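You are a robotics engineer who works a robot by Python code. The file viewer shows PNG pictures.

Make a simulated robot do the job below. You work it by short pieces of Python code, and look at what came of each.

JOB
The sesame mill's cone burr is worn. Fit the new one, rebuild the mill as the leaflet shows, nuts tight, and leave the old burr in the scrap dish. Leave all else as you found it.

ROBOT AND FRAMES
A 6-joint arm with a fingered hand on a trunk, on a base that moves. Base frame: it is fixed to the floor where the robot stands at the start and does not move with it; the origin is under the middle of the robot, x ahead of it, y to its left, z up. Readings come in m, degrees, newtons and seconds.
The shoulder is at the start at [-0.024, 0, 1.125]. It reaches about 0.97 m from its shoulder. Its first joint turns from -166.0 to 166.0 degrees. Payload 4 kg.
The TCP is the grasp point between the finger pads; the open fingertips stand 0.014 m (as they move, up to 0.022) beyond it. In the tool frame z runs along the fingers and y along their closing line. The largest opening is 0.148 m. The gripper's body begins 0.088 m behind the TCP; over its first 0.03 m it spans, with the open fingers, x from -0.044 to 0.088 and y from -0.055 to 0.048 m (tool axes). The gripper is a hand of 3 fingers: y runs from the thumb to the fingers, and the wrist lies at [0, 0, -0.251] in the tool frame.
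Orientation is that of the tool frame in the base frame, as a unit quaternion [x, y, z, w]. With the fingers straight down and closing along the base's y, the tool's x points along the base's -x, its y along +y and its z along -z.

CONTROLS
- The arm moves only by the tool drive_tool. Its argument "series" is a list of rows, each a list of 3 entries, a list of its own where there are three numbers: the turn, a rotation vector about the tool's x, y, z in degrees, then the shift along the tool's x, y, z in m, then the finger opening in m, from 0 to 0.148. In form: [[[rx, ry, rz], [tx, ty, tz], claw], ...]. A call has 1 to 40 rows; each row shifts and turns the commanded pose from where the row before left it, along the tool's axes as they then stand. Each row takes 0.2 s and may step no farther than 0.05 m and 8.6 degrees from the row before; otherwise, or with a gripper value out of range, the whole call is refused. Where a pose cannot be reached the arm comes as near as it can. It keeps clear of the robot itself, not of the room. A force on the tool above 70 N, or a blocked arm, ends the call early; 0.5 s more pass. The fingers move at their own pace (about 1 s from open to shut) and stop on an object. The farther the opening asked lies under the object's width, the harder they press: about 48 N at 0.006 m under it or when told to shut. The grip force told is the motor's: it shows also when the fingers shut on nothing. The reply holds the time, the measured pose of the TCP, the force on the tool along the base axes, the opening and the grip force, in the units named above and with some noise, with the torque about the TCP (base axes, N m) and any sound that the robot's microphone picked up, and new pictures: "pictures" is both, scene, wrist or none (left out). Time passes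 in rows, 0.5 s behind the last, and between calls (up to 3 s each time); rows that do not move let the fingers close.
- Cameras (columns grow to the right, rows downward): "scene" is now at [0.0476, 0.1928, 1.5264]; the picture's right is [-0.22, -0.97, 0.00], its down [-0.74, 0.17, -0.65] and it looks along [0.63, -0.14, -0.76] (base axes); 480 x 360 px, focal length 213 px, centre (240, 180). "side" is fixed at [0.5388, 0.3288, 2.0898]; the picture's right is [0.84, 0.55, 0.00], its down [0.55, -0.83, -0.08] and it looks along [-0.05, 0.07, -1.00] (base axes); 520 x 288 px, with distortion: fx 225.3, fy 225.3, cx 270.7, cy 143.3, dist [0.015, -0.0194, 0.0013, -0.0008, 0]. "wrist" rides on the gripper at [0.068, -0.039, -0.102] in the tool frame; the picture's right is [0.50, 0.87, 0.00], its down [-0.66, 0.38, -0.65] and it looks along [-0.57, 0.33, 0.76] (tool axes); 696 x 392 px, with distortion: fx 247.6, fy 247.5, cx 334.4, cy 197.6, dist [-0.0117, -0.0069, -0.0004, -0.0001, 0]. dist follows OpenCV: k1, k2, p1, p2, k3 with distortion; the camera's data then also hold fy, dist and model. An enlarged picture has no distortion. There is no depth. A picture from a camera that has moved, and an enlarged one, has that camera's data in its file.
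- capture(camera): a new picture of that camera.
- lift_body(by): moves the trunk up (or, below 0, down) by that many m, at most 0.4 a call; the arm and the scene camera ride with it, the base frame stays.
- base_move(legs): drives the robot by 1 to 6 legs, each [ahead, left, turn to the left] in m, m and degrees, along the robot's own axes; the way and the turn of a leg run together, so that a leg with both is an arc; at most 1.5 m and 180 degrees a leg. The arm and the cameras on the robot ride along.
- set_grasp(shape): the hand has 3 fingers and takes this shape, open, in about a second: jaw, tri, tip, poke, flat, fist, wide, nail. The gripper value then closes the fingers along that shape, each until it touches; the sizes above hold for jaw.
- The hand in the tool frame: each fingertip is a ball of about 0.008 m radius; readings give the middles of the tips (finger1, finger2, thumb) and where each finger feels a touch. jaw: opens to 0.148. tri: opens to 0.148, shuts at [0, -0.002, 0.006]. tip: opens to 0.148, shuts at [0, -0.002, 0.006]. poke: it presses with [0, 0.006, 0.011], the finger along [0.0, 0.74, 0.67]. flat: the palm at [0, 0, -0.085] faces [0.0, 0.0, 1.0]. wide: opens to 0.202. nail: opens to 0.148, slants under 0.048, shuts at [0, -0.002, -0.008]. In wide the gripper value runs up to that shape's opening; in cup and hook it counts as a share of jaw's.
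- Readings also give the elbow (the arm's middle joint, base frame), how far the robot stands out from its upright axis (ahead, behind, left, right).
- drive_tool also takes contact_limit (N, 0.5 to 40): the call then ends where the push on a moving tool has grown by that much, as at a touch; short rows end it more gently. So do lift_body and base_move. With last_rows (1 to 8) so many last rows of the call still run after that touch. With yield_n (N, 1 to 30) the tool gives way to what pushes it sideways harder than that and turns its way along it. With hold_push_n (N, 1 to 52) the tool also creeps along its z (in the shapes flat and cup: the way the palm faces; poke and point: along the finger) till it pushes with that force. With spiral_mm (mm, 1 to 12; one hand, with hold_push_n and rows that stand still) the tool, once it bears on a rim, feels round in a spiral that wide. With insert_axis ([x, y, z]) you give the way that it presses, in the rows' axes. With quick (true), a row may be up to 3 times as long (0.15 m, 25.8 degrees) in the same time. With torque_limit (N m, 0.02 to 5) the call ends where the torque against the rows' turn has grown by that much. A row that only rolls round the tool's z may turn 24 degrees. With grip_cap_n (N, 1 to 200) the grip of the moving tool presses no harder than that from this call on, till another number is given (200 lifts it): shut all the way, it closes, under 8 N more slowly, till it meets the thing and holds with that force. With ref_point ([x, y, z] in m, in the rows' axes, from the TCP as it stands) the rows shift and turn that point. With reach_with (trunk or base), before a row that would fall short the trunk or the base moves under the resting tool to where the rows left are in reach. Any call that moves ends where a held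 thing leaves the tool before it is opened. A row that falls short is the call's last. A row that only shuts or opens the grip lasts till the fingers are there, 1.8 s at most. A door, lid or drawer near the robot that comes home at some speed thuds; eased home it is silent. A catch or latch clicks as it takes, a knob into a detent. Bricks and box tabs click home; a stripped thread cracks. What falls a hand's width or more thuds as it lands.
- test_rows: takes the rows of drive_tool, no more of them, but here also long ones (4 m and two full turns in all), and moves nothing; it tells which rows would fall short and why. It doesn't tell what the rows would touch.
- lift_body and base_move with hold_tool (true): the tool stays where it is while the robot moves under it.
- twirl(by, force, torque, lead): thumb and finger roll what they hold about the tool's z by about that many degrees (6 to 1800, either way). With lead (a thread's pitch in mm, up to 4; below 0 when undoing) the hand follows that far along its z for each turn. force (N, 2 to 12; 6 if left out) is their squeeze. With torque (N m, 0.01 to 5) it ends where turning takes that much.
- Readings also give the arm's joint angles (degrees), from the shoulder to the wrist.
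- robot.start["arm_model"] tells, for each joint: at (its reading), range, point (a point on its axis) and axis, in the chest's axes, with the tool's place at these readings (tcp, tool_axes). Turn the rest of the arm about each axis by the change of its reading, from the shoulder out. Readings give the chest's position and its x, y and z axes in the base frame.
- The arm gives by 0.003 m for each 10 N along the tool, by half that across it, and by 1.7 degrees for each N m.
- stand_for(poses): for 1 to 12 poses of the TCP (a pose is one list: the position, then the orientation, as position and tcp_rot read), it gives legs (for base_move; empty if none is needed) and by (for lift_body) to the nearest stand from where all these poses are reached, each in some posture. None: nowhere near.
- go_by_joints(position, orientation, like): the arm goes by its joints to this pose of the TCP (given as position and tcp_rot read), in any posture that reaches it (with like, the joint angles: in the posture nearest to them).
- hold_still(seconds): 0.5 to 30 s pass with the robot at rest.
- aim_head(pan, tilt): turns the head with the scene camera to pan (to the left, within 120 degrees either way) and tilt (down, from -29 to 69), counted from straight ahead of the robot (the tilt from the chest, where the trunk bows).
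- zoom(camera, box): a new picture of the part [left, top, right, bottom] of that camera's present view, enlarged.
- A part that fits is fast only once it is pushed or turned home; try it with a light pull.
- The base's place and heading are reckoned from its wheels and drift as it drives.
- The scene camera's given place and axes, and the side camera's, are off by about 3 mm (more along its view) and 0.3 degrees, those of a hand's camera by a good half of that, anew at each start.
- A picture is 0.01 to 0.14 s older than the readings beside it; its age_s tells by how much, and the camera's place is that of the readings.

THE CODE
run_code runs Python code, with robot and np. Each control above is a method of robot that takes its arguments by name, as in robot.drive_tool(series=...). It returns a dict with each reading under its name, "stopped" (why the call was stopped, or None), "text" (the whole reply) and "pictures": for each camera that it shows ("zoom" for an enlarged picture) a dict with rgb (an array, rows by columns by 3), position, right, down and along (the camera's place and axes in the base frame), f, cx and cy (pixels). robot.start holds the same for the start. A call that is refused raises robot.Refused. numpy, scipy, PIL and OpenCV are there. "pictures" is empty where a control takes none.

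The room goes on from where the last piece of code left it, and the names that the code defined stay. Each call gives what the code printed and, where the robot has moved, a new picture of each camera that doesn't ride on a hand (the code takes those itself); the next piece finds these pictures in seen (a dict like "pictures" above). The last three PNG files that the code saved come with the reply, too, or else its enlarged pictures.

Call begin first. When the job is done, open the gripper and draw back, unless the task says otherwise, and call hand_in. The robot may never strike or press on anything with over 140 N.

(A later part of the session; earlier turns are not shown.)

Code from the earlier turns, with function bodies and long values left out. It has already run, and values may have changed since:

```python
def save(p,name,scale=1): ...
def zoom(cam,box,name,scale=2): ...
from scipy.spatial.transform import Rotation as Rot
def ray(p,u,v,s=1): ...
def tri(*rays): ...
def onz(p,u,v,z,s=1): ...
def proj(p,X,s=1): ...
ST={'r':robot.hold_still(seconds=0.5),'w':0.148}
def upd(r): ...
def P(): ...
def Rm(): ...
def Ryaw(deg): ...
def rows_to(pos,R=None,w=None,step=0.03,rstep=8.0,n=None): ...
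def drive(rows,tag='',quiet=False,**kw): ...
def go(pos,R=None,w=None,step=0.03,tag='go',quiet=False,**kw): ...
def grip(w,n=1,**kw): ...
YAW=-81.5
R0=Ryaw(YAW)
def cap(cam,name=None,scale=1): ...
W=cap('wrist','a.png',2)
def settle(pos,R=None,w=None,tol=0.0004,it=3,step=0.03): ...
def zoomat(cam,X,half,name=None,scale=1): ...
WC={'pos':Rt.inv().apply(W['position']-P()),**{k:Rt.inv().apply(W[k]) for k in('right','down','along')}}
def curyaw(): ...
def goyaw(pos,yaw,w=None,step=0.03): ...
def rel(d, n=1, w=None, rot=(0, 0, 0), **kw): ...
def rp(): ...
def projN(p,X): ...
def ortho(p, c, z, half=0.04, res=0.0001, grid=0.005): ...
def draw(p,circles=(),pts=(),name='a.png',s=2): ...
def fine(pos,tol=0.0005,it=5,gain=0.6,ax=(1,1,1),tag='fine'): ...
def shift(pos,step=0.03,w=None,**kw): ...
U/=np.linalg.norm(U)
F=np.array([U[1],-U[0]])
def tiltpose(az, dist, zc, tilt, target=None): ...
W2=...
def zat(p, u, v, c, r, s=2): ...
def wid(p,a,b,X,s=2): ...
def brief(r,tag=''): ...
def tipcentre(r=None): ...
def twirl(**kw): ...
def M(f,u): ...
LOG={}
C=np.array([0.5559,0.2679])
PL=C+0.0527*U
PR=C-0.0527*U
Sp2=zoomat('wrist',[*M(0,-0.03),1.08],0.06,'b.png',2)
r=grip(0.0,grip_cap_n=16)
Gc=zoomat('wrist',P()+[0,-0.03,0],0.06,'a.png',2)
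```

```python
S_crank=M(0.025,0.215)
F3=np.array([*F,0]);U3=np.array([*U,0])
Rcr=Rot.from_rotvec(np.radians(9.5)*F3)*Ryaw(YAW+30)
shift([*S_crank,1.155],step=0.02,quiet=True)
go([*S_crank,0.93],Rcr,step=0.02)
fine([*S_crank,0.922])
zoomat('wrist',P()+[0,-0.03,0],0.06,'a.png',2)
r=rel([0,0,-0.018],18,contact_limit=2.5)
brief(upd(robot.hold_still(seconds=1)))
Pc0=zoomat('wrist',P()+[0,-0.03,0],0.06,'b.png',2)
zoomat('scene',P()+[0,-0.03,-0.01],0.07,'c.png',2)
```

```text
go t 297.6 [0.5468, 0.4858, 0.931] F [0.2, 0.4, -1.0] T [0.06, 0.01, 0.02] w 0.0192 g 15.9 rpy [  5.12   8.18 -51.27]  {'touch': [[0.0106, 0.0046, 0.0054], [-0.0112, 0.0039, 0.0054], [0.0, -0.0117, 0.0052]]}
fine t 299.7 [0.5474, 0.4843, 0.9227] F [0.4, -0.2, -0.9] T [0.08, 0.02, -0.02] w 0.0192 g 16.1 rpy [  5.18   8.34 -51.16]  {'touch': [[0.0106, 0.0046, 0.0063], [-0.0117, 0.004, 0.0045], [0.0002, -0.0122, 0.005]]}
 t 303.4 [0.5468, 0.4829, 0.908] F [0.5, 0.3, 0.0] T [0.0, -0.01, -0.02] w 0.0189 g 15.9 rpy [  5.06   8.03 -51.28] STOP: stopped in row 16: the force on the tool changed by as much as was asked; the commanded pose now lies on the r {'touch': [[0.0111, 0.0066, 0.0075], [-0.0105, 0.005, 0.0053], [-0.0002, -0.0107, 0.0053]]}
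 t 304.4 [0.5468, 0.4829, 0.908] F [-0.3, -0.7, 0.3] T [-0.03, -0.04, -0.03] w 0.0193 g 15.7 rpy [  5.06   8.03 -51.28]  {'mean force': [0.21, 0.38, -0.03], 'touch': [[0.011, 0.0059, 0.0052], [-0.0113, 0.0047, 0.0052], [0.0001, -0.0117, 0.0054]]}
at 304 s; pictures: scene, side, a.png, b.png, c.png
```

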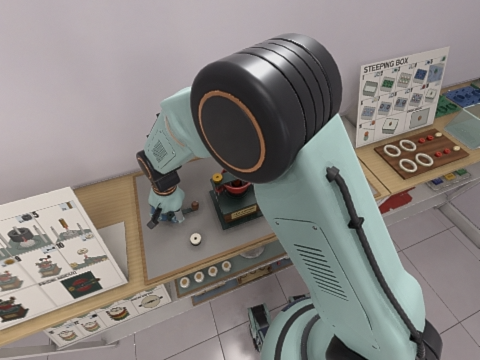

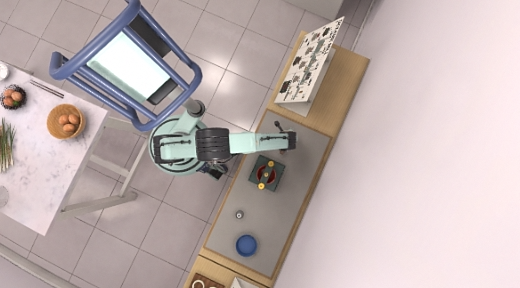

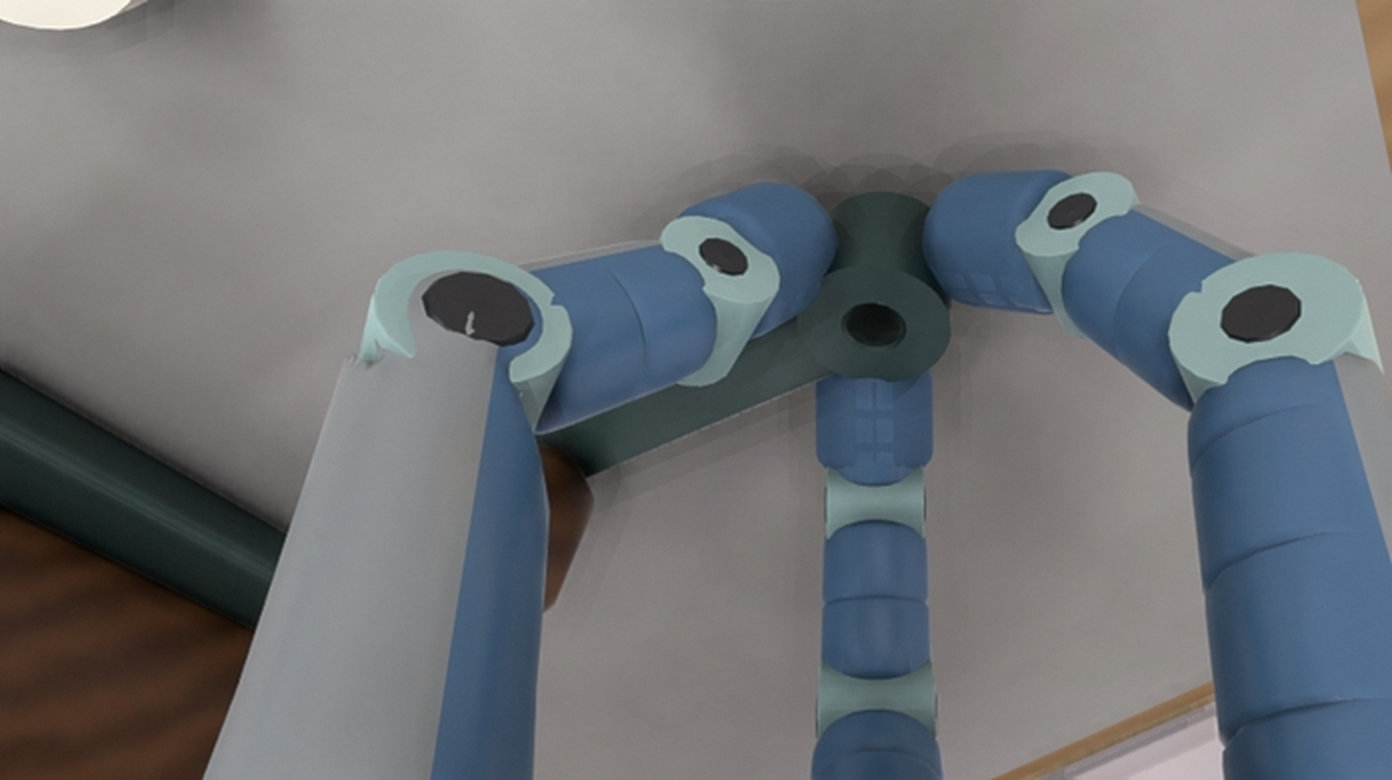

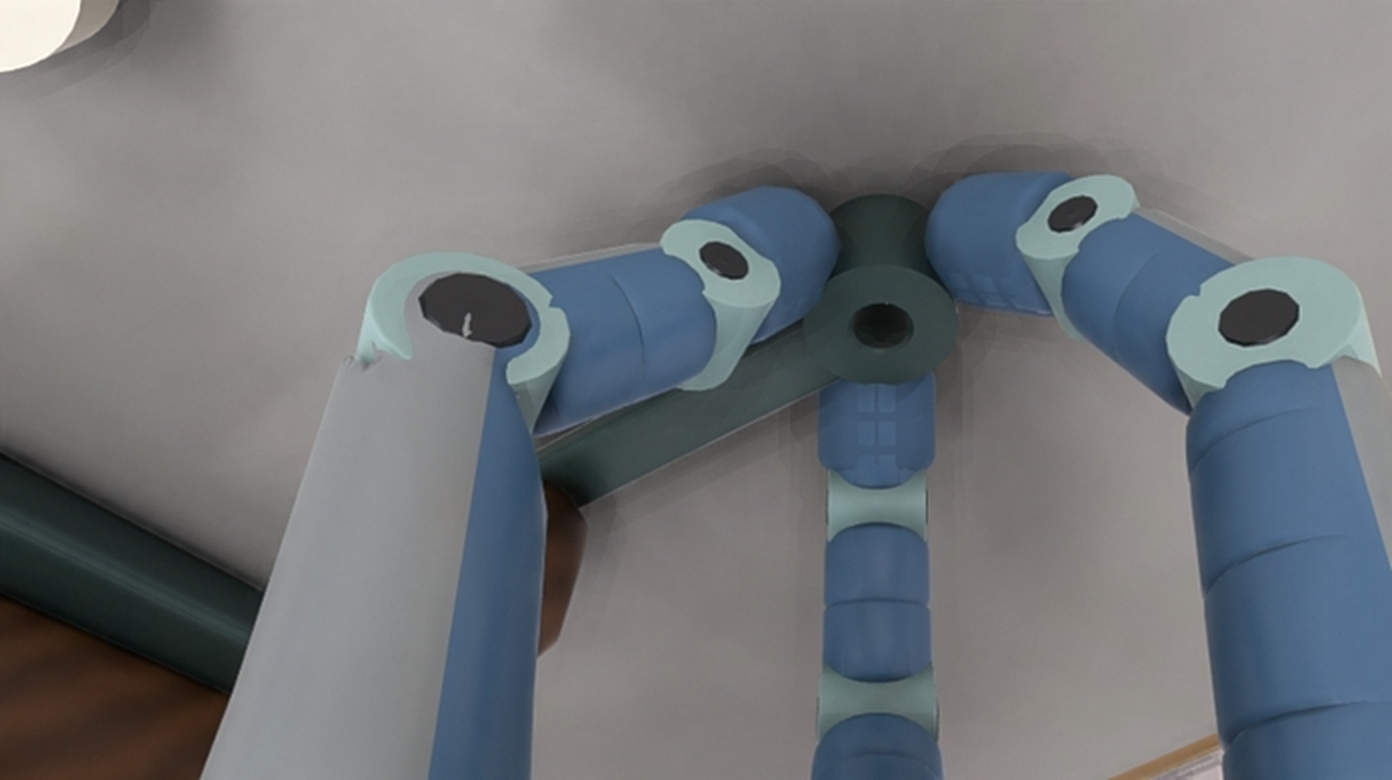

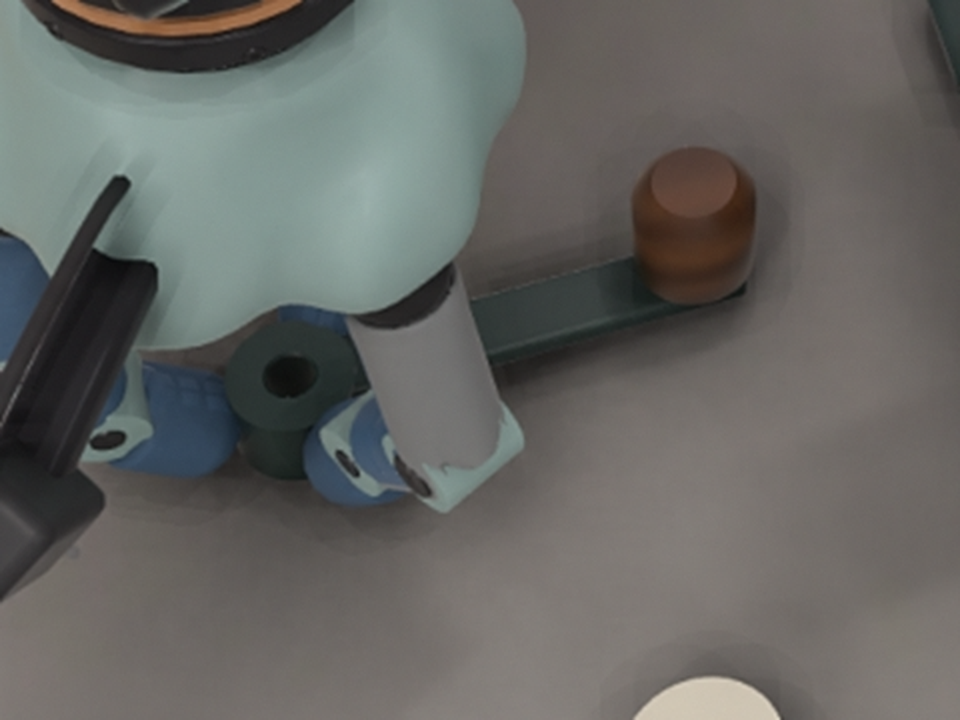

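```python
LOG['crank']=(P().copy(),Rm())
grip(0.034)
Pc1=zoomat('wrist',P()+[0,-0.03,0],0.06,'a.png',2)
rel(Rm().apply([0,0,-0.04]),4,quiet=True)
go([*P()[:2],1.15],Ryaw(YAW+30),quiet=True)
go([*PL,1.14],R0,0.04,quiet=True)
shift([*PL,1.10],quiet=True); fine([*PL,1.095])
NL=zoomat('wrist',[*PL,1.065],0.04,'b.png',2)
```

```text
grip t 305.4 [0.5468, 0.4828, 0.9079] F [-0.6, -0.2, 0.2] T [-0.04, 0.0, -0.02] w 0.036 g 0.1 rpy [  5.01   8.13 -51.28]  {'mean force': [-0.01, 0.36, 0.09]}
fine t 312.9 [0.548, 0.3204, 1.0952] F [-0.5, 0.2, -0.2] T [-0.01, 0.02, -0.02] w 0.0373 g 0.1 rpy [ -0.32   0.02 -81.72]
at 313 s; pictures: scene, side, a.png, b.png
```

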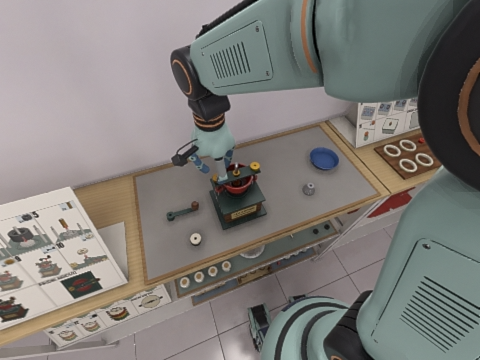

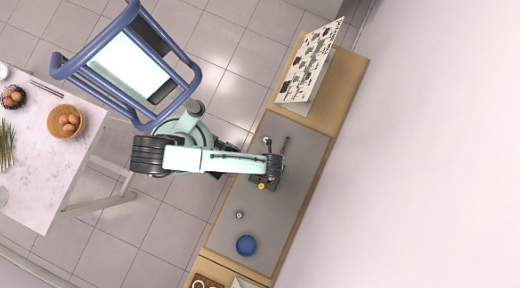

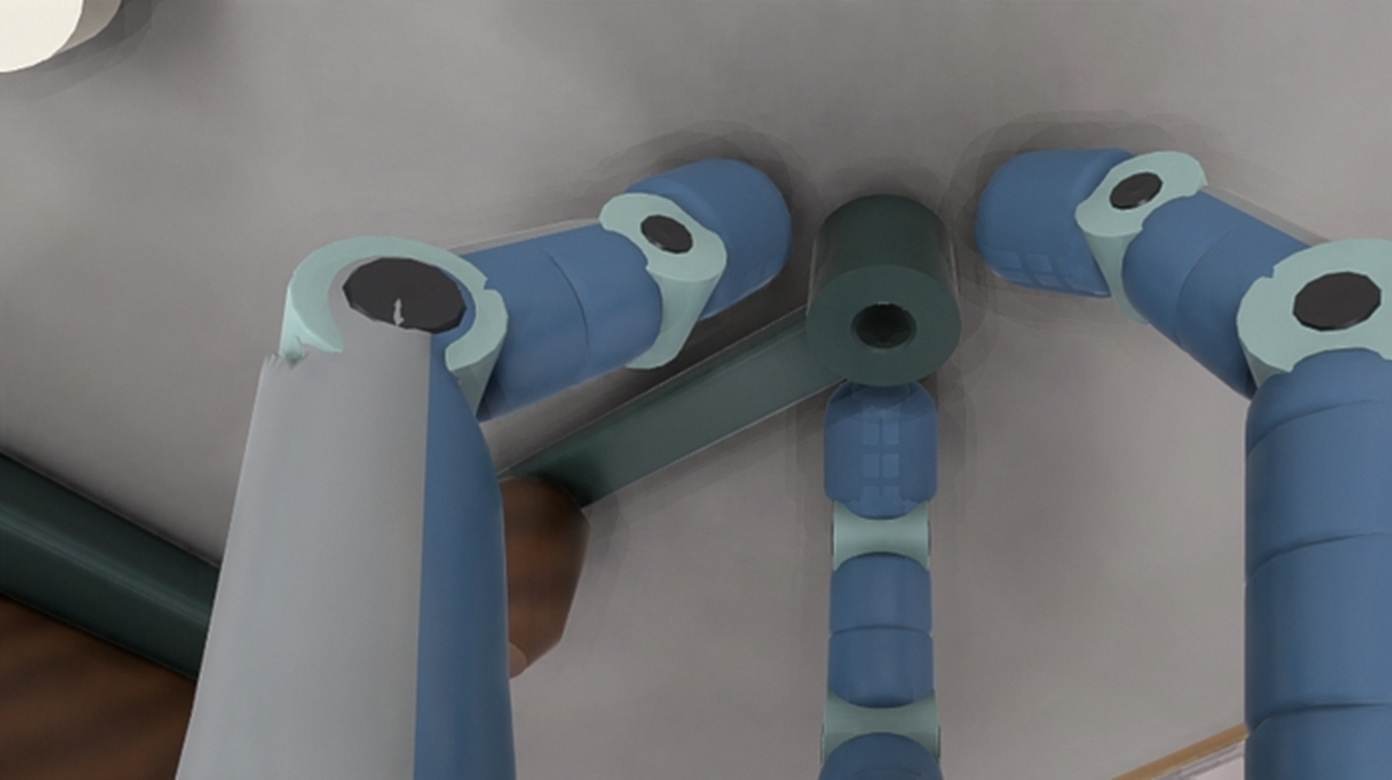

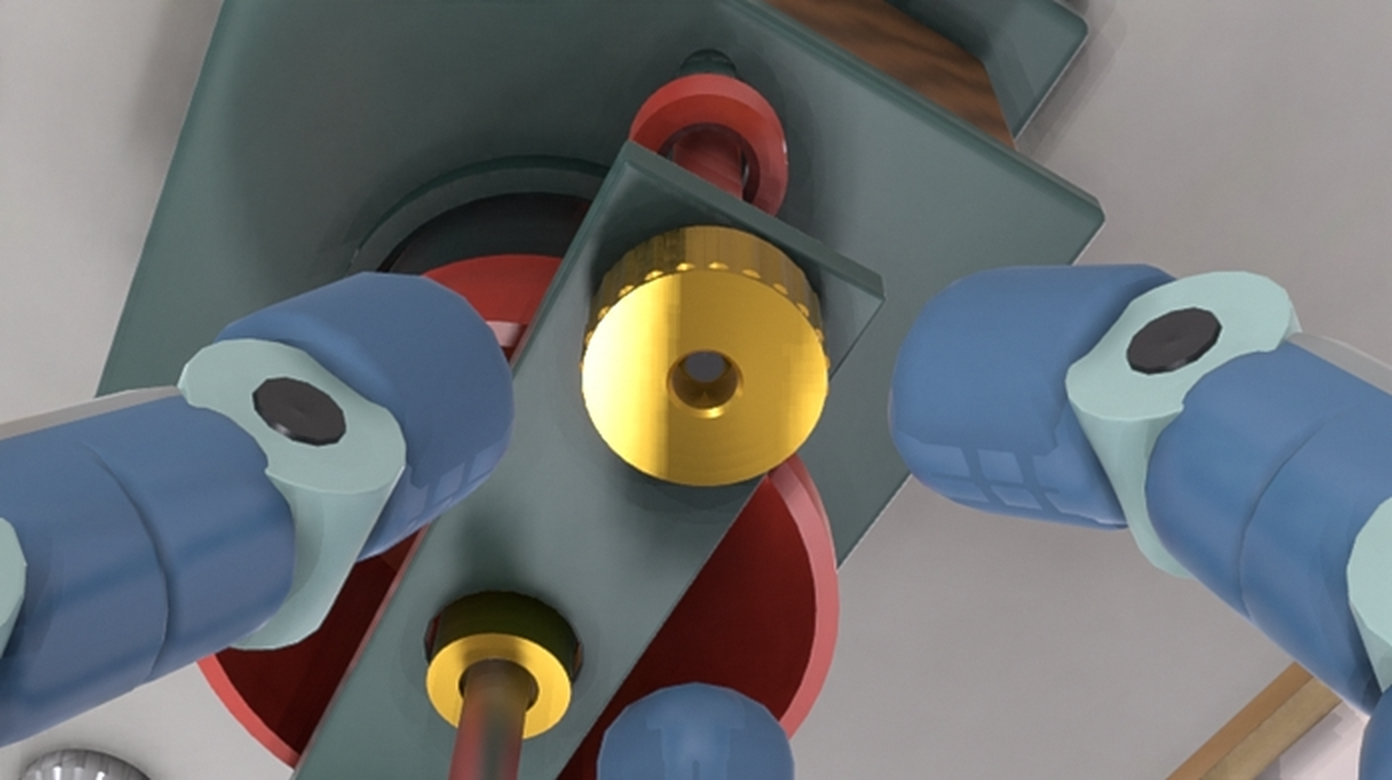

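```python
def tooled(p,pos,R):
    q=dict(p); q['position']=WC['pos']; 
    for k in('right','down','along'): q[k]=WC[k]
    return q
def cap_pt(p,u,v,x=0.0095):
    o,d=ray(tooled(p,None,None),u,v,2); return o+d*(x-o[0])/d[0]
print('w=.019',cap_pt(Gc,722,276),cap_pt(Gc,470,330,0.011))
print('w=.036',cap_pt(Pc1,666,234),cap_pt(Pc1,404,295,0.011))
print('nutL',onz(NL,705,384,1.0655,2),'post',onz(NL,707,366,1.0625,2),'sleeve top',onz(NL,498,686,1.0611,2), PL)
shift([*PL,1.14],quiet=True)
shift([*PR,1.14],quiet=True)
go([*PR,1.125],Ryaw(YAW+30),quiet=True); fine([*PR,1.125])
NR=zoomat('wrist',[*PR,1.065],0.045,'a.png',2)
```

```text
w=.019 [ 0.0095 -0.0273 -0.0174] [ 0.011  -0.0476 -0.0432]
w=.036 [ 0.0095 -0.0348 -0.0179] [ 0.011  -0.0535 -0.0448]
nutL [0.5471 0.3201 1.0655] post [0.547  0.3205 1.0625] sleeve top [0.5551 0.2688 1.0611] [0.5477 0.32  ]
fine t 318.4 [0.5642, 0.2159, 1.1259] F [-0.7, 0.2, -0.7] T [0.01, -0.02, -0.03] w 0.0373 g 0.1 rpy [  0.1   -0.21 -51.7 ]
at 318 s; pictures: scene, side, a.png
```

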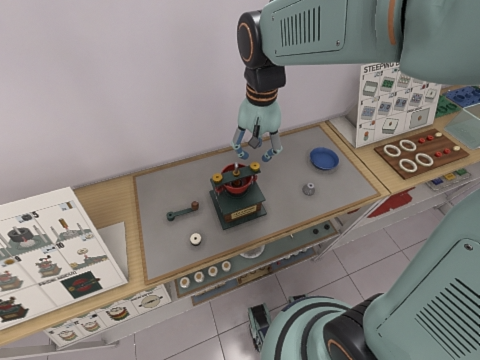

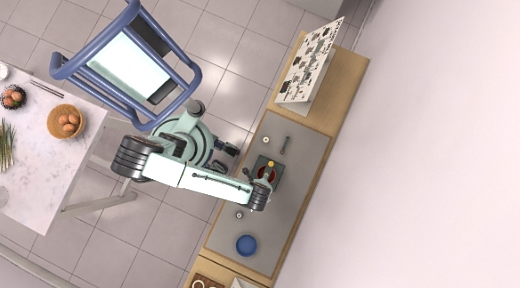

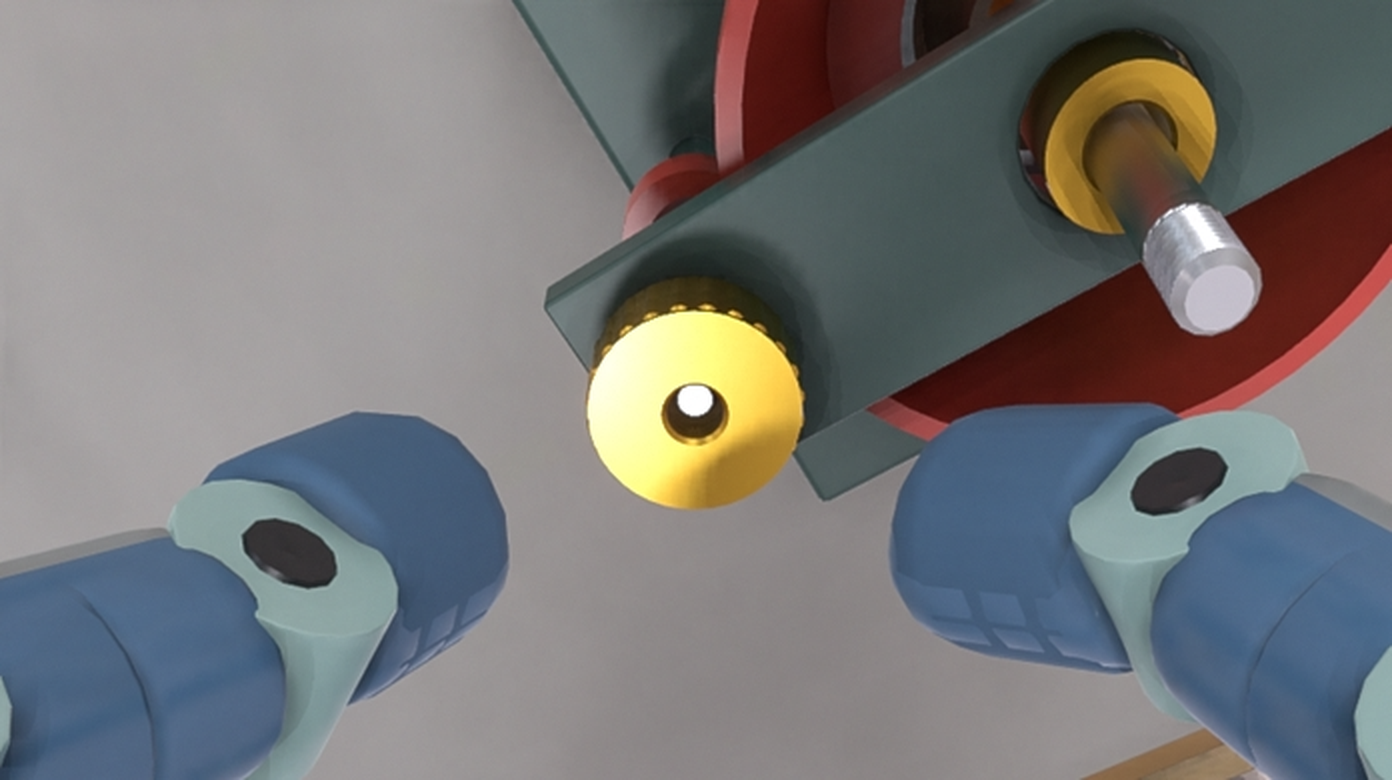

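```python
print('nutR',onz(NR,695,413,1.0655,2),'post',onz(NR,695,400,1.0625,2),'spindle',onz(NR,1220,297,1.0995,2),PR)
PL=np.array([0.5474,0.3202]); PR=np.array([0.5640,0.2158]); C=(PL+PR)/2; print(C,np.linalg.norm(PL-PR))
MID={'L':-51.,'R':-111.}
def roll(deg,w=None,dz=0,rate=8.0,**kw):
    # deg>0: counter-clockwise seen from above
    n=int(np.ceil(abs(deg)/rate))
    return drive([[[0,0,-deg/n],[0,0,-dz/n],float(ST['w'] if w is None else w)]]*n,'roll',**kw)
go([*PR,1.125],Ryaw(MID['R']-25),0.036,quiet=True); fine([*PR,1.12])
shift([*PR,1.08],step=0.01,contact_limit=4); fine([*PR,1.076])
shift([*PR,1.068],step=0.004,contact_limit=4); fine([*PR,1.068])
r=grip(0.0,grip_cap_n=6); print(r['fingertips'],tipcentre())
NR0=zoomat('wrist',[*PR,1.065],0.04,'a.png',2)
zoomat('scene',[*PR,1.08],0.07,'b.png',2)
```

```text
nutR [0.5649 0.2141 1.0655] post [0.5648 0.2142 1.0625] spindle [0.5561 0.2669 1.0995] [0.5641 0.2158]
[0.5557 0.268 ] 0.10571149417163678
fine t 323.1 [0.5645, 0.2167, 1.1194] F [-0.5, 0.0, -0.4] T [0.04, 0.01, 0.01] w 0.0345 g 0.1 rpy [  -0.11    0.04 -135.69]  
 t 325.1 [0.5636, 0.2153, 1.0827] F [0.4, -0.3, 0.5] T [0.01, -0.01, 0.0] w 0.0345 g 0.1 rpy [  -0.11    0.04 -135.69]  
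fine t 327.6 [0.565, 0.2155, 1.0766] F [0.7, 0.2, -0.6] T [0.0, 0.02, 0.0] w 0.0345 g 0.0 rpy [  -0.11    0.04 -135.69]  
 t 328.7 [0.5624, 0.2176, 1.0668] F [0.5, -0.4, 0.9] T [-0.02, 0.01, 0.0] w 0.0345 g 0.1 rpy [  -0.11    0.04 -135.69]  {'touch': [None, None, [0.0025, -0.0282, 0.015]]}
fine t 330.9 [0.5637, 0.2162, 1.0681] F [-0.5, -1.4, 0.5] T [0.02, 0.02, 0.0] w 0.0345 g 0.0 rpy [  -0.11    0.04 -135.69]  
grip t 332.0 [0.5639, 0.2162, 1.068] F [-0.8, 0.5, 0.8] T [-0.01, -0.03, -0.02] w 0.019 g 6.3 rpy [  -0.21    0.09 -135.69]  {'mean force': [-0.35, 0.16, 0.8], 'touch': [[0.01, 0.0056, 0.0055], [-0.0113, 0.0051, 0.0059], [-0.0013, -0.0126, 0.0068]]}
[[0.0155, 0.0093, 0.0062], [-0.016, 0.0094, 0.0071], [0.0005, -0.018, 0.0058]] (array([-0.0003,  0.0002,  0.0064]), np.float64(0.018215596120056524), array([0.5638, 0.2159, 1.0616]))
at 332 s; pictures: scene, side, a.png, b.png
```

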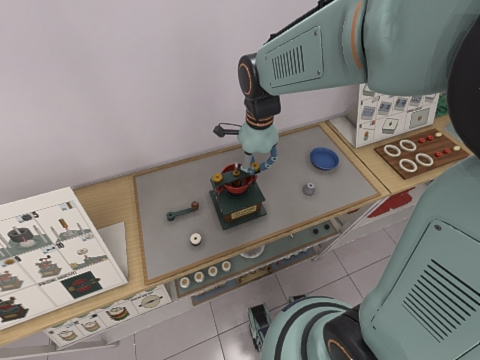

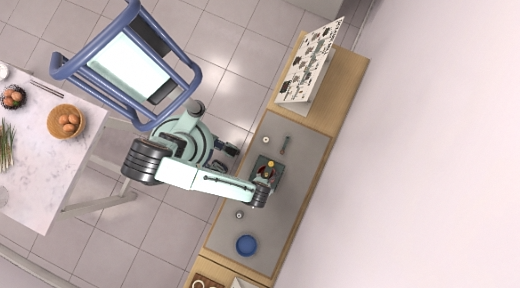

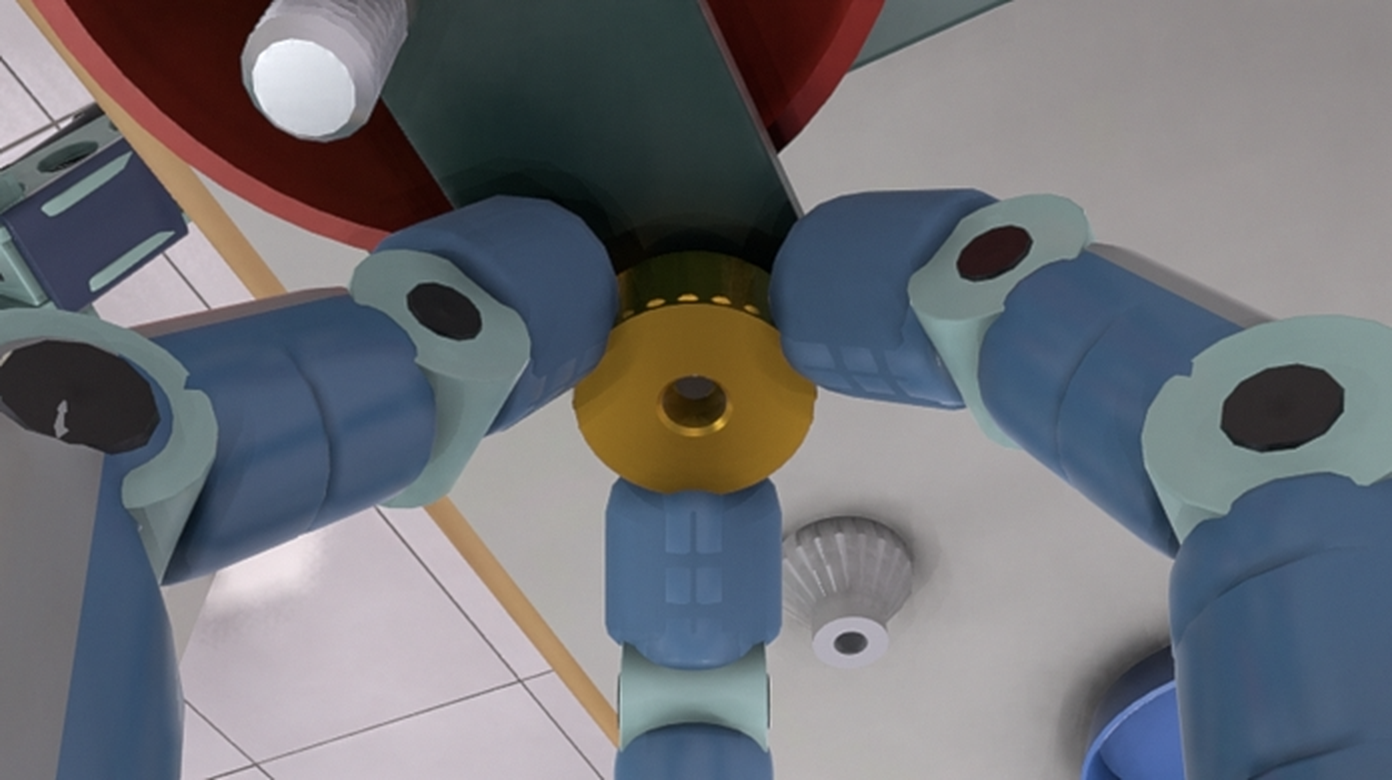

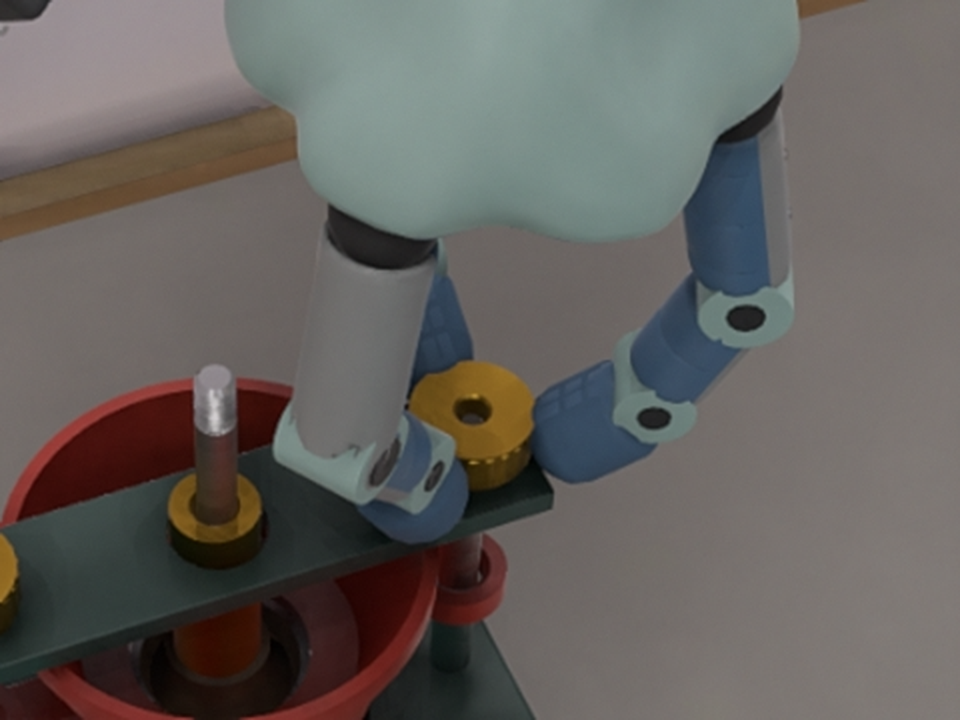

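```python
grip(0.034,quiet=True); rel([0,0,0.001],quiet=True)
grip(0.0,grip_cap_n=6,quiet=True); grip(0.0,2,grip_cap_n=25)
for i in range(12):
    r=roll(3,0.0,quiet=True); print(i,r['position'],r['contact_force'],r['ft_torque'],r['gripper_width'],r['grip_force'],r.get('sound'),round(curyaw(),1))
    if i>3 and abs(r['ft_torque'][2])<0.06: break
print(r['text'])
NR1=zoomat('wrist',[*PR,1.065],0.04,'a.png',2)
```

```text
grip t 336.2 [0.564, 0.2157, 1.0684] F [0.5, 1.9, -0.4] T [0.02, 0.0, -0.01] w 0.0199 g 18.3 rpy [  -0.11    0.04 -135.8 ]  {'mean force': [0.79, 0.55, -0.03], 'touch': [[0.0108, 0.0058, 0.005], [-0.011, 0.0057, 0.0065], [-0.0007, -0.0124, 0.0053]]}
0 [0.5643, 0.2158, 1.0684] [2.1, 1.9, 0.6] [-0.01, -0.02, -0.03] 0.0195 24.9 None -132.6
1 [0.5643, 0.216, 1.0683] [1.3, 0.7, -0.3] [0.01, -0.01, -0.05] 0.0195 24.8 None -129.8
2 [0.5643, 0.2159, 1.0683] [1.1, 1.7, 0.1] [0.03, 0.02, -0.03] 0.0195 25.0 None -126.9
3 [0.5644, 0.2158, 1.0683] [-0.4, 3.3, 0.0] [-0.02, 0.01, 0.01] 0.0195 25.5 None -123.9
4 [0.5642, 0.2158, 1.0685] [2.3, 3.9, -0.2] [-0.03, -0.01, 0.01] 0.0195 24.9 None -120.9
clock: 338.7
position: [0.5642, 0.2158, 1.0685]
tcp_rot: [0.87, 0.493, 0.0, -0.001]
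contact_force: [2.3, 3.9, -0.2]
ft_torque: [-0.03, -0.01, 0.01]
gripper_width: 0.0195
grip_force: 24.9
shape: tip
fingertips: [[0.0135, 0.0092, 0.0054], [-0.0161, 0.0084, 0.0062], [0.0004, -0.0166, 0.0049]]
touch: [[0.0102, 0.0056, 0.0051], [-0.0116, 0.006, 0.0061], [-0.001, -0.0117, 0.0052]]
joint angles: [-11.3, 4.8, 0.0, 112.1, -1.6, 55.6, 43.1]
elbow: [0.2651, 0.1467, 1.4833]
joints allow a turn about the tool's z of: [130.0, -210.0]
trunk travel left (down, up): [-0.275, 0.042]
robot x, y, heading: [0.1738, 0.1388, 0.2]
stands out: [0.449, 0.277, 0.348, 0.26]
chest position: [0.1177, 0.1372, 1.13]
chest axes: [[0.9911, 0.0007, -0.1328], [-0.0008, 1.0, -0.0003], [0.1328, 0.0004, 0.9911]]
head pan, tilt: [-12.0, 55.1]
at 339 s; pictures: scene, side, a.png
```

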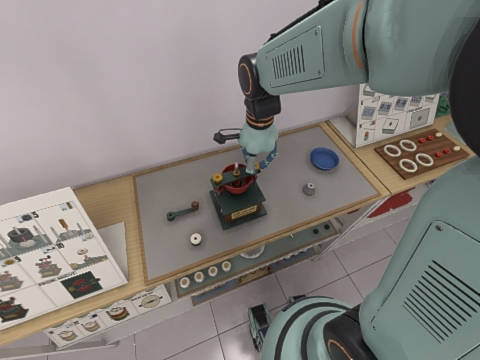

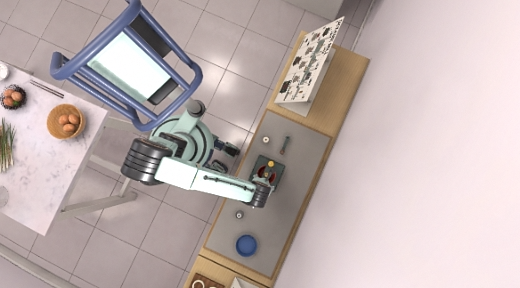

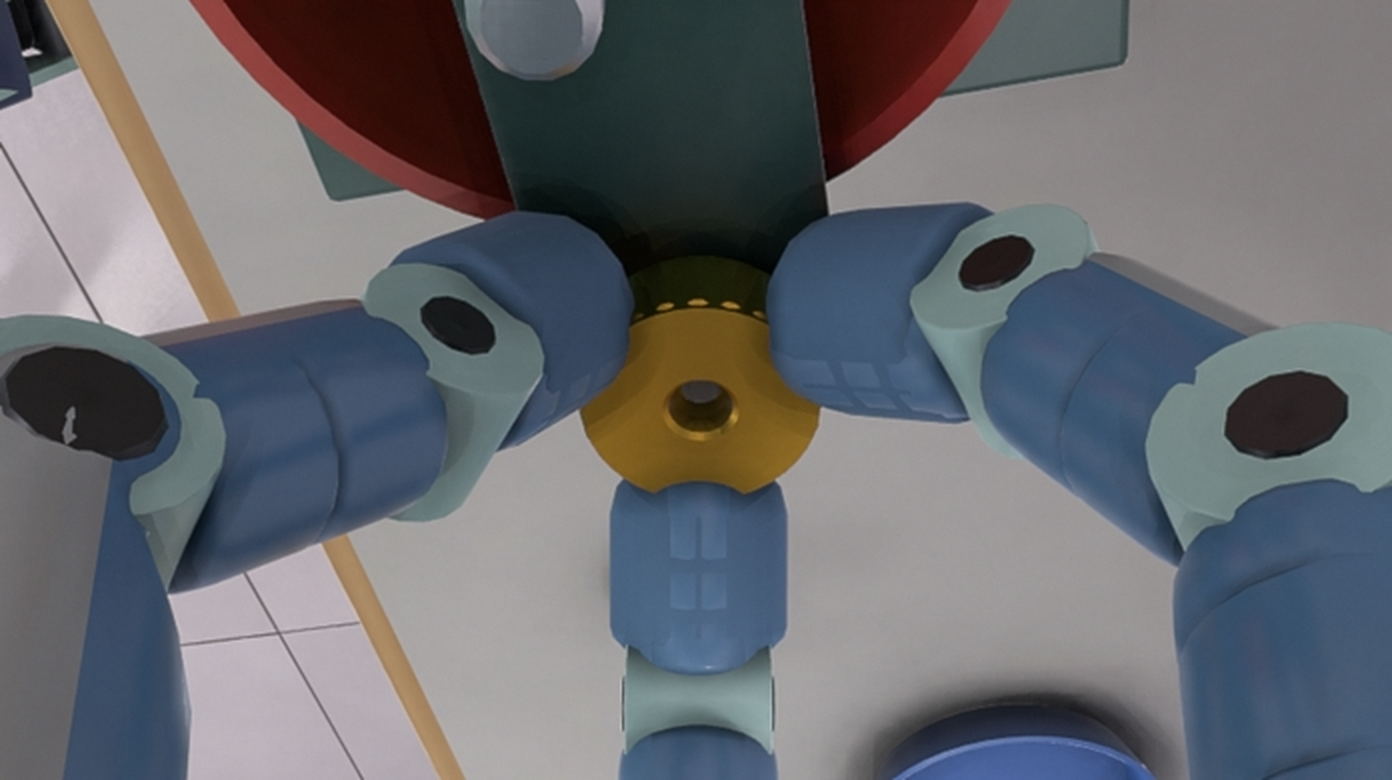

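```python
def meanF(n=3,w=None):
    r=drive([[[0,0,0],[0,0,0],float(ST['w'] if w is None else w)]]*n,quiet=True); return np.array(r['mean force'])
def undo_strokes(side,n,z,lead=0.001,wopen=0.032,cap=8,first=False):
    xy=PL if side=='L' else PR
    for i in range(n):
        grip(wopen,quiet=True)
        roll(MID[side]-36-curyaw(),rate=22,quiet=True)
        fine([*xy,z],tol=0.0009,it=3,tag=None)
        grip(0.0,grip_cap_n=cap,quiet=True)
        r=roll(72,0.0,dz=lead*0.2,quiet=True); z+=lead*0.2
        T=r['ft_torque'][2]; f0=meanF()
        p0=P(); rel([0,0,0.0025],2,quiet=True); f1=meanF(); 
        print(i,'z',p0[2],'T',T,'F',f0,'pull',f1,'dz',round(P()[2]-p0[2],4),'w',ST['r']['gripper_width'],ST['r'].get('sound',''))
        if f1[2]>-1.0 and P()[2]-p0[2]>0.0012:
            p1=P(); rel([0,0,0.002],2,quiet=True); f2=meanF(); print('  more',f2,P()[2]-p1[2],ST['r']['gripper_width'])
            if f2[2]>-1.0: return z,True
            rel([0,0,-0.002],1,quiet=True)
        rel([0,0,-0.0025],1,quiet=True)
    return z,False
zR,off=undo_strokes('R',5,1.069)
NR2=zoomat('wrist',[*PR,1.065],0.04,'a.png',2)
```

```text
0 z 1.0684 T -0.03 F [ 1.87 -3.62  0.15] pull [ 0.56 -1.4  -2.92] dz 0.0005 w 0.0208 
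1 z 1.0694 T 0.0 F [-0.12 -0.16 -0.05] pull [ 0.1  -0.22 -5.82] dz 0.0014 w 0.0214 
2 z 1.0697 T -0.03 F [ 0.05  0.15 -0.06] pull [ 2.99 -0.76 -3.64] dz 0.0 w 0.0203 
3 z 1.0714 T -0.02 F [ 2.21 -0.79  0.25] pull [-0.16 -0.25 -3.27] dz -0.0007 w 0.0199 
4 z 1.0693 T -0.01 F [ 1.16 -0.8   0.06] pull [ 2.12 -0.77 -4.41] dz 0.0009 w 0.0195
at 387 s; pictures: scene, side, a.png
```

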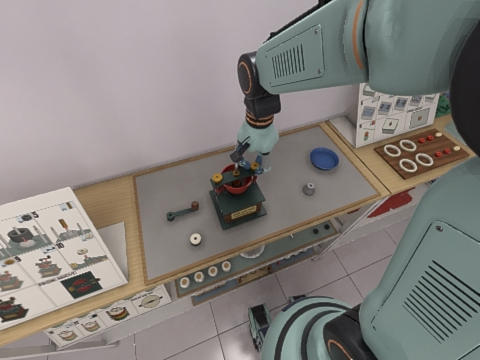

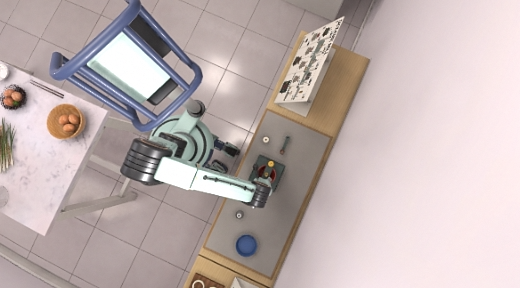

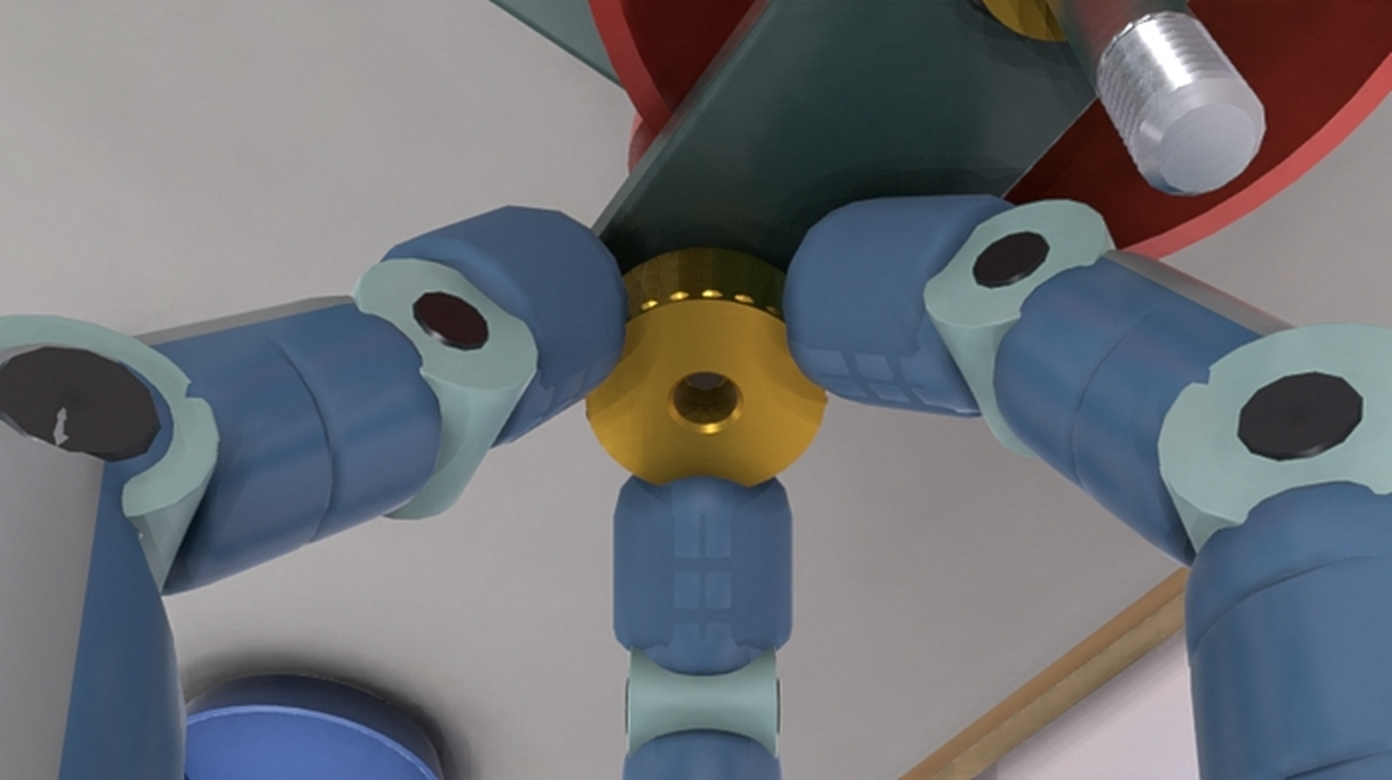

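```python
zR,off=undo_strokes('R',26,zR)
print(zR,off)
NR3=zoomat('wrist',[*PR,1.068],0.04,'a.png',2)
```

```text
0 z 1.0704 T -0.04 F [ 2.05 -0.6  -0.05] pull [ 0.2  -0.22 -3.11] dz 0.0014 w 0.0189 
1 z 1.0703 T -0.06 F [-0.33 -0.46  0.15] pull [-0.45 -0.12 -3.19] dz 0.0006 w 0.0211 
2 z 1.0697 T 0.02 F [-0.62 -0.1  -0.14] pull [-2.6   0.66 -4.52] dz 0.0009 w 0.0225 
3 z 1.0704 T 0.0 F [-0.4  -0.83  0.41] pull [-0.69 -2.29 -4.17] dz 0.0021 w 0.0211 
4 z 1.0701 T -0.01 F [ 1.1  -0.27  0.47] pull [ 1.05 -0.76 -4.43] dz 0.0003 w 0.0222 
5 z 1.0712 T 0.0 F [-0.16 -0.63  0.05] pull [ 1.2  -0.48 -5.16] dz -0.001 w 0.0192 
6 z 1.0712 T -0.04 F [-0.1  -0.38 -0.21] pull [-0.66 -0.31 -4.68] dz 0.0003 w 0.0182 
7 z 1.0703 T -0.03 F [-0.16 -0.81  0.44] pull [-0.48 -0.45 -2.65] dz 0.001 w 0.0186 
8 z 1.0709 T -0.04 F [-0.31 -3.47  0.21] pull [-0.26 -3.02 -4.73] dz 0.0013 w 0.0206 
9 z 1.0707 T -0.01 F [-0.19 -0.53  0.03] pull [-0.37 -0.2  -3.86] dz 0.0004 w 0.0196 
10 z 1.0712 T -0.01 F [ 1.68 -3.56 -0.16] pull [ 1.75 -3.68 -4.13] dz -0.0003 w 0.0209 
11 z 1.0726 T -0.04 F [ 0.14 -0.19 -0.13] pull [ 1.64 -0.59 -5.79] dz 0.0015 w 0.0222 
12 z 1.0726 T 0.02 F [ 2.36 -0.14 -0.28] pull [ 0.83 -0.43 -2.42] dz 0.0005 w 0.0227 
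13 z 1.0719 T -0.02 F [ 2.47 -0.19  0.22] pull [ 0.87 -0.17 -4.58] dz 0.0023 w 0.0224 
14 z 1.0723 T 0.01 F [ 0.03 -0.18 -0.25] pull [ 0.34  0.16 -4.67] dz 0.0014 w 0.0214 
15 z 1.0715 T -0.03 F [-0.31  0.29  0.13] pull [ 0.13 -0.28 -0.5 ] dz 0.0023 w 0.0211 
  more [ 0.31 -0.05 -0.29] 0.0029999999999998916 0.0211
1.0731999999999995 True
at 539 s; pictures: scene, side, a.png
```

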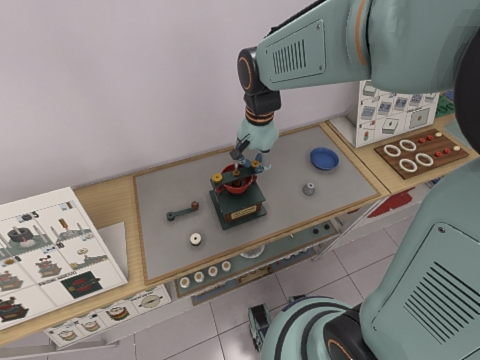

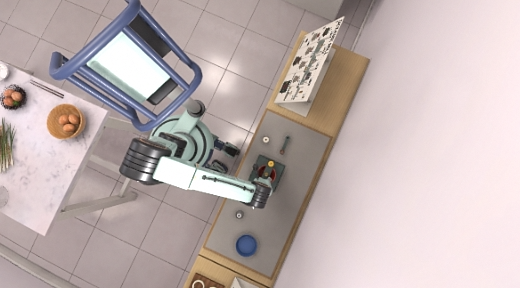

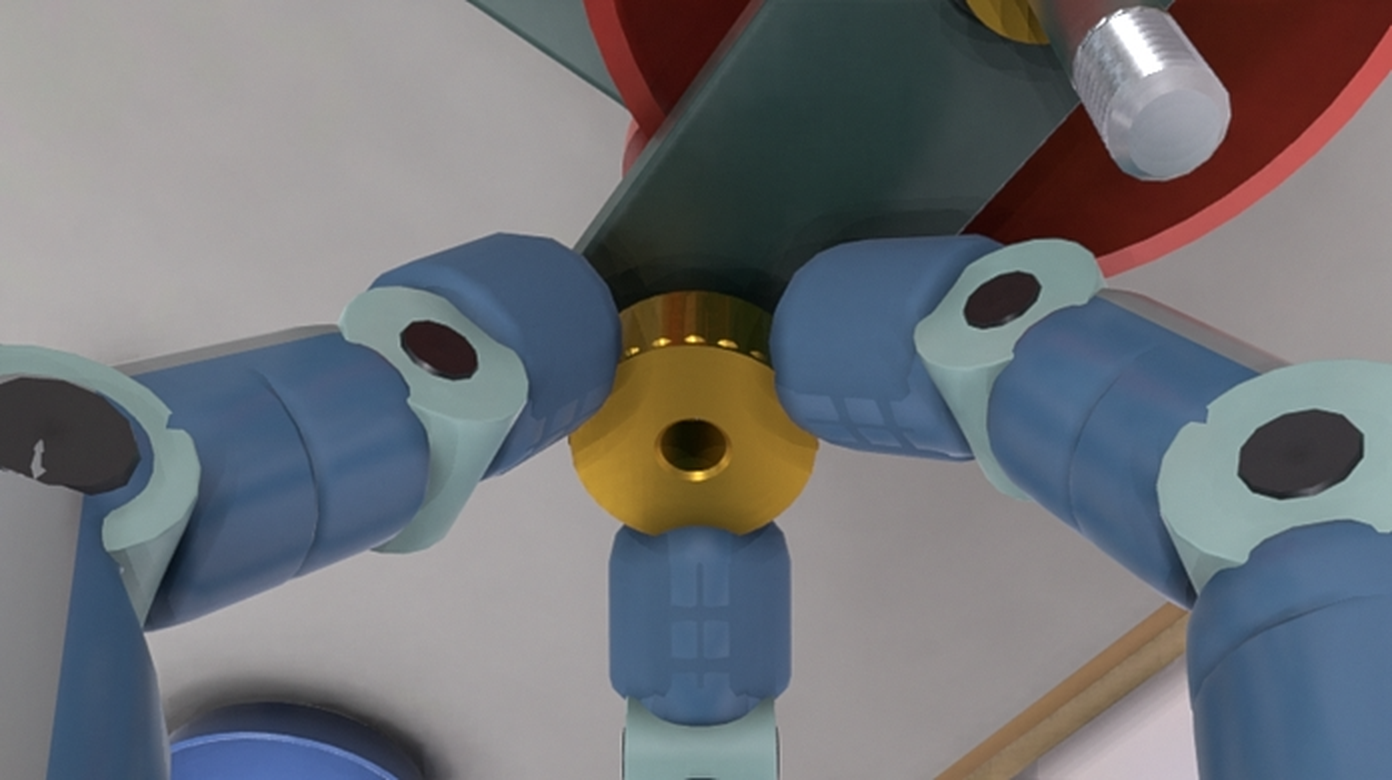

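```python
def park(xy,zexp,wopen,name,R=None,zt=1.15,pic='a.png',lim=2.5):
    shift([*P()[:2],zt],step=0.02,quiet=True)
    go([*xy,zt],R if R is not None else R0,step=0.025,quiet=True)
    shift([*xy,zexp+0.025],step=0.025,quiet=True)
    fine([*xy,zexp+0.01],tol=0.0008,it=3,tag=None)
    r=rel([0,0,-0.018],18,contact_limit=lim)
    if not r['stopped']:
        print('no touch',ST['r']['position']); brief(upd(robot.hold_still(seconds=1))); return None
    LOG[name]=(P().copy(),Rm(),tipcentre())
    grip(wopen)
    p=zoomat('wrist',P()-[0,0,0.005],0.04 if wopen<0.06 else 0.07,pic,2)
    LOG[name+'_pic']=p
    return p
rel([0,0,0.024],4,w=0.0,quiet=True)
PostR=zoomat('wrist',[*PR,1.068],0.04,'b.png',2)
S_nR=M(0.14,0.125); S_nL=M(0.14,0.23)
park(S_nR,0.906,0.038,'nutR')
```

```text
t 551.4 [0.6747, 0.4131, 0.9035] F [0.3, 0.3, 1.0] T [0.02, -0.04, -0.04] w 0.021 g 8.6 rpy [  0.06  -0.25 -81.08] STOP: stopped in row 18: the force on the tool changed by as much as was asked; the commanded pose now lies on the r {'touch': [[0.0104, 0.005, 0.006], [-0.0119, 0.0046, 0.0058], [-0.0011, -0.013, 0.0048]]}
grip t 552.5 [0.6747, 0.413, 0.9031] F [-0.5, -0.1, 0.7] T [0.02, -0.02, -0.03] w 0.0401 g 0.0 rpy [  0.06  -0.25 -81.08]  {'mean force': [0.03, -0.2, 1.17], 'touch': [[0.027, 0.011, 0.0149], None, None]}
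at 552 s; pictures: scene, side, b.png, a.png
```

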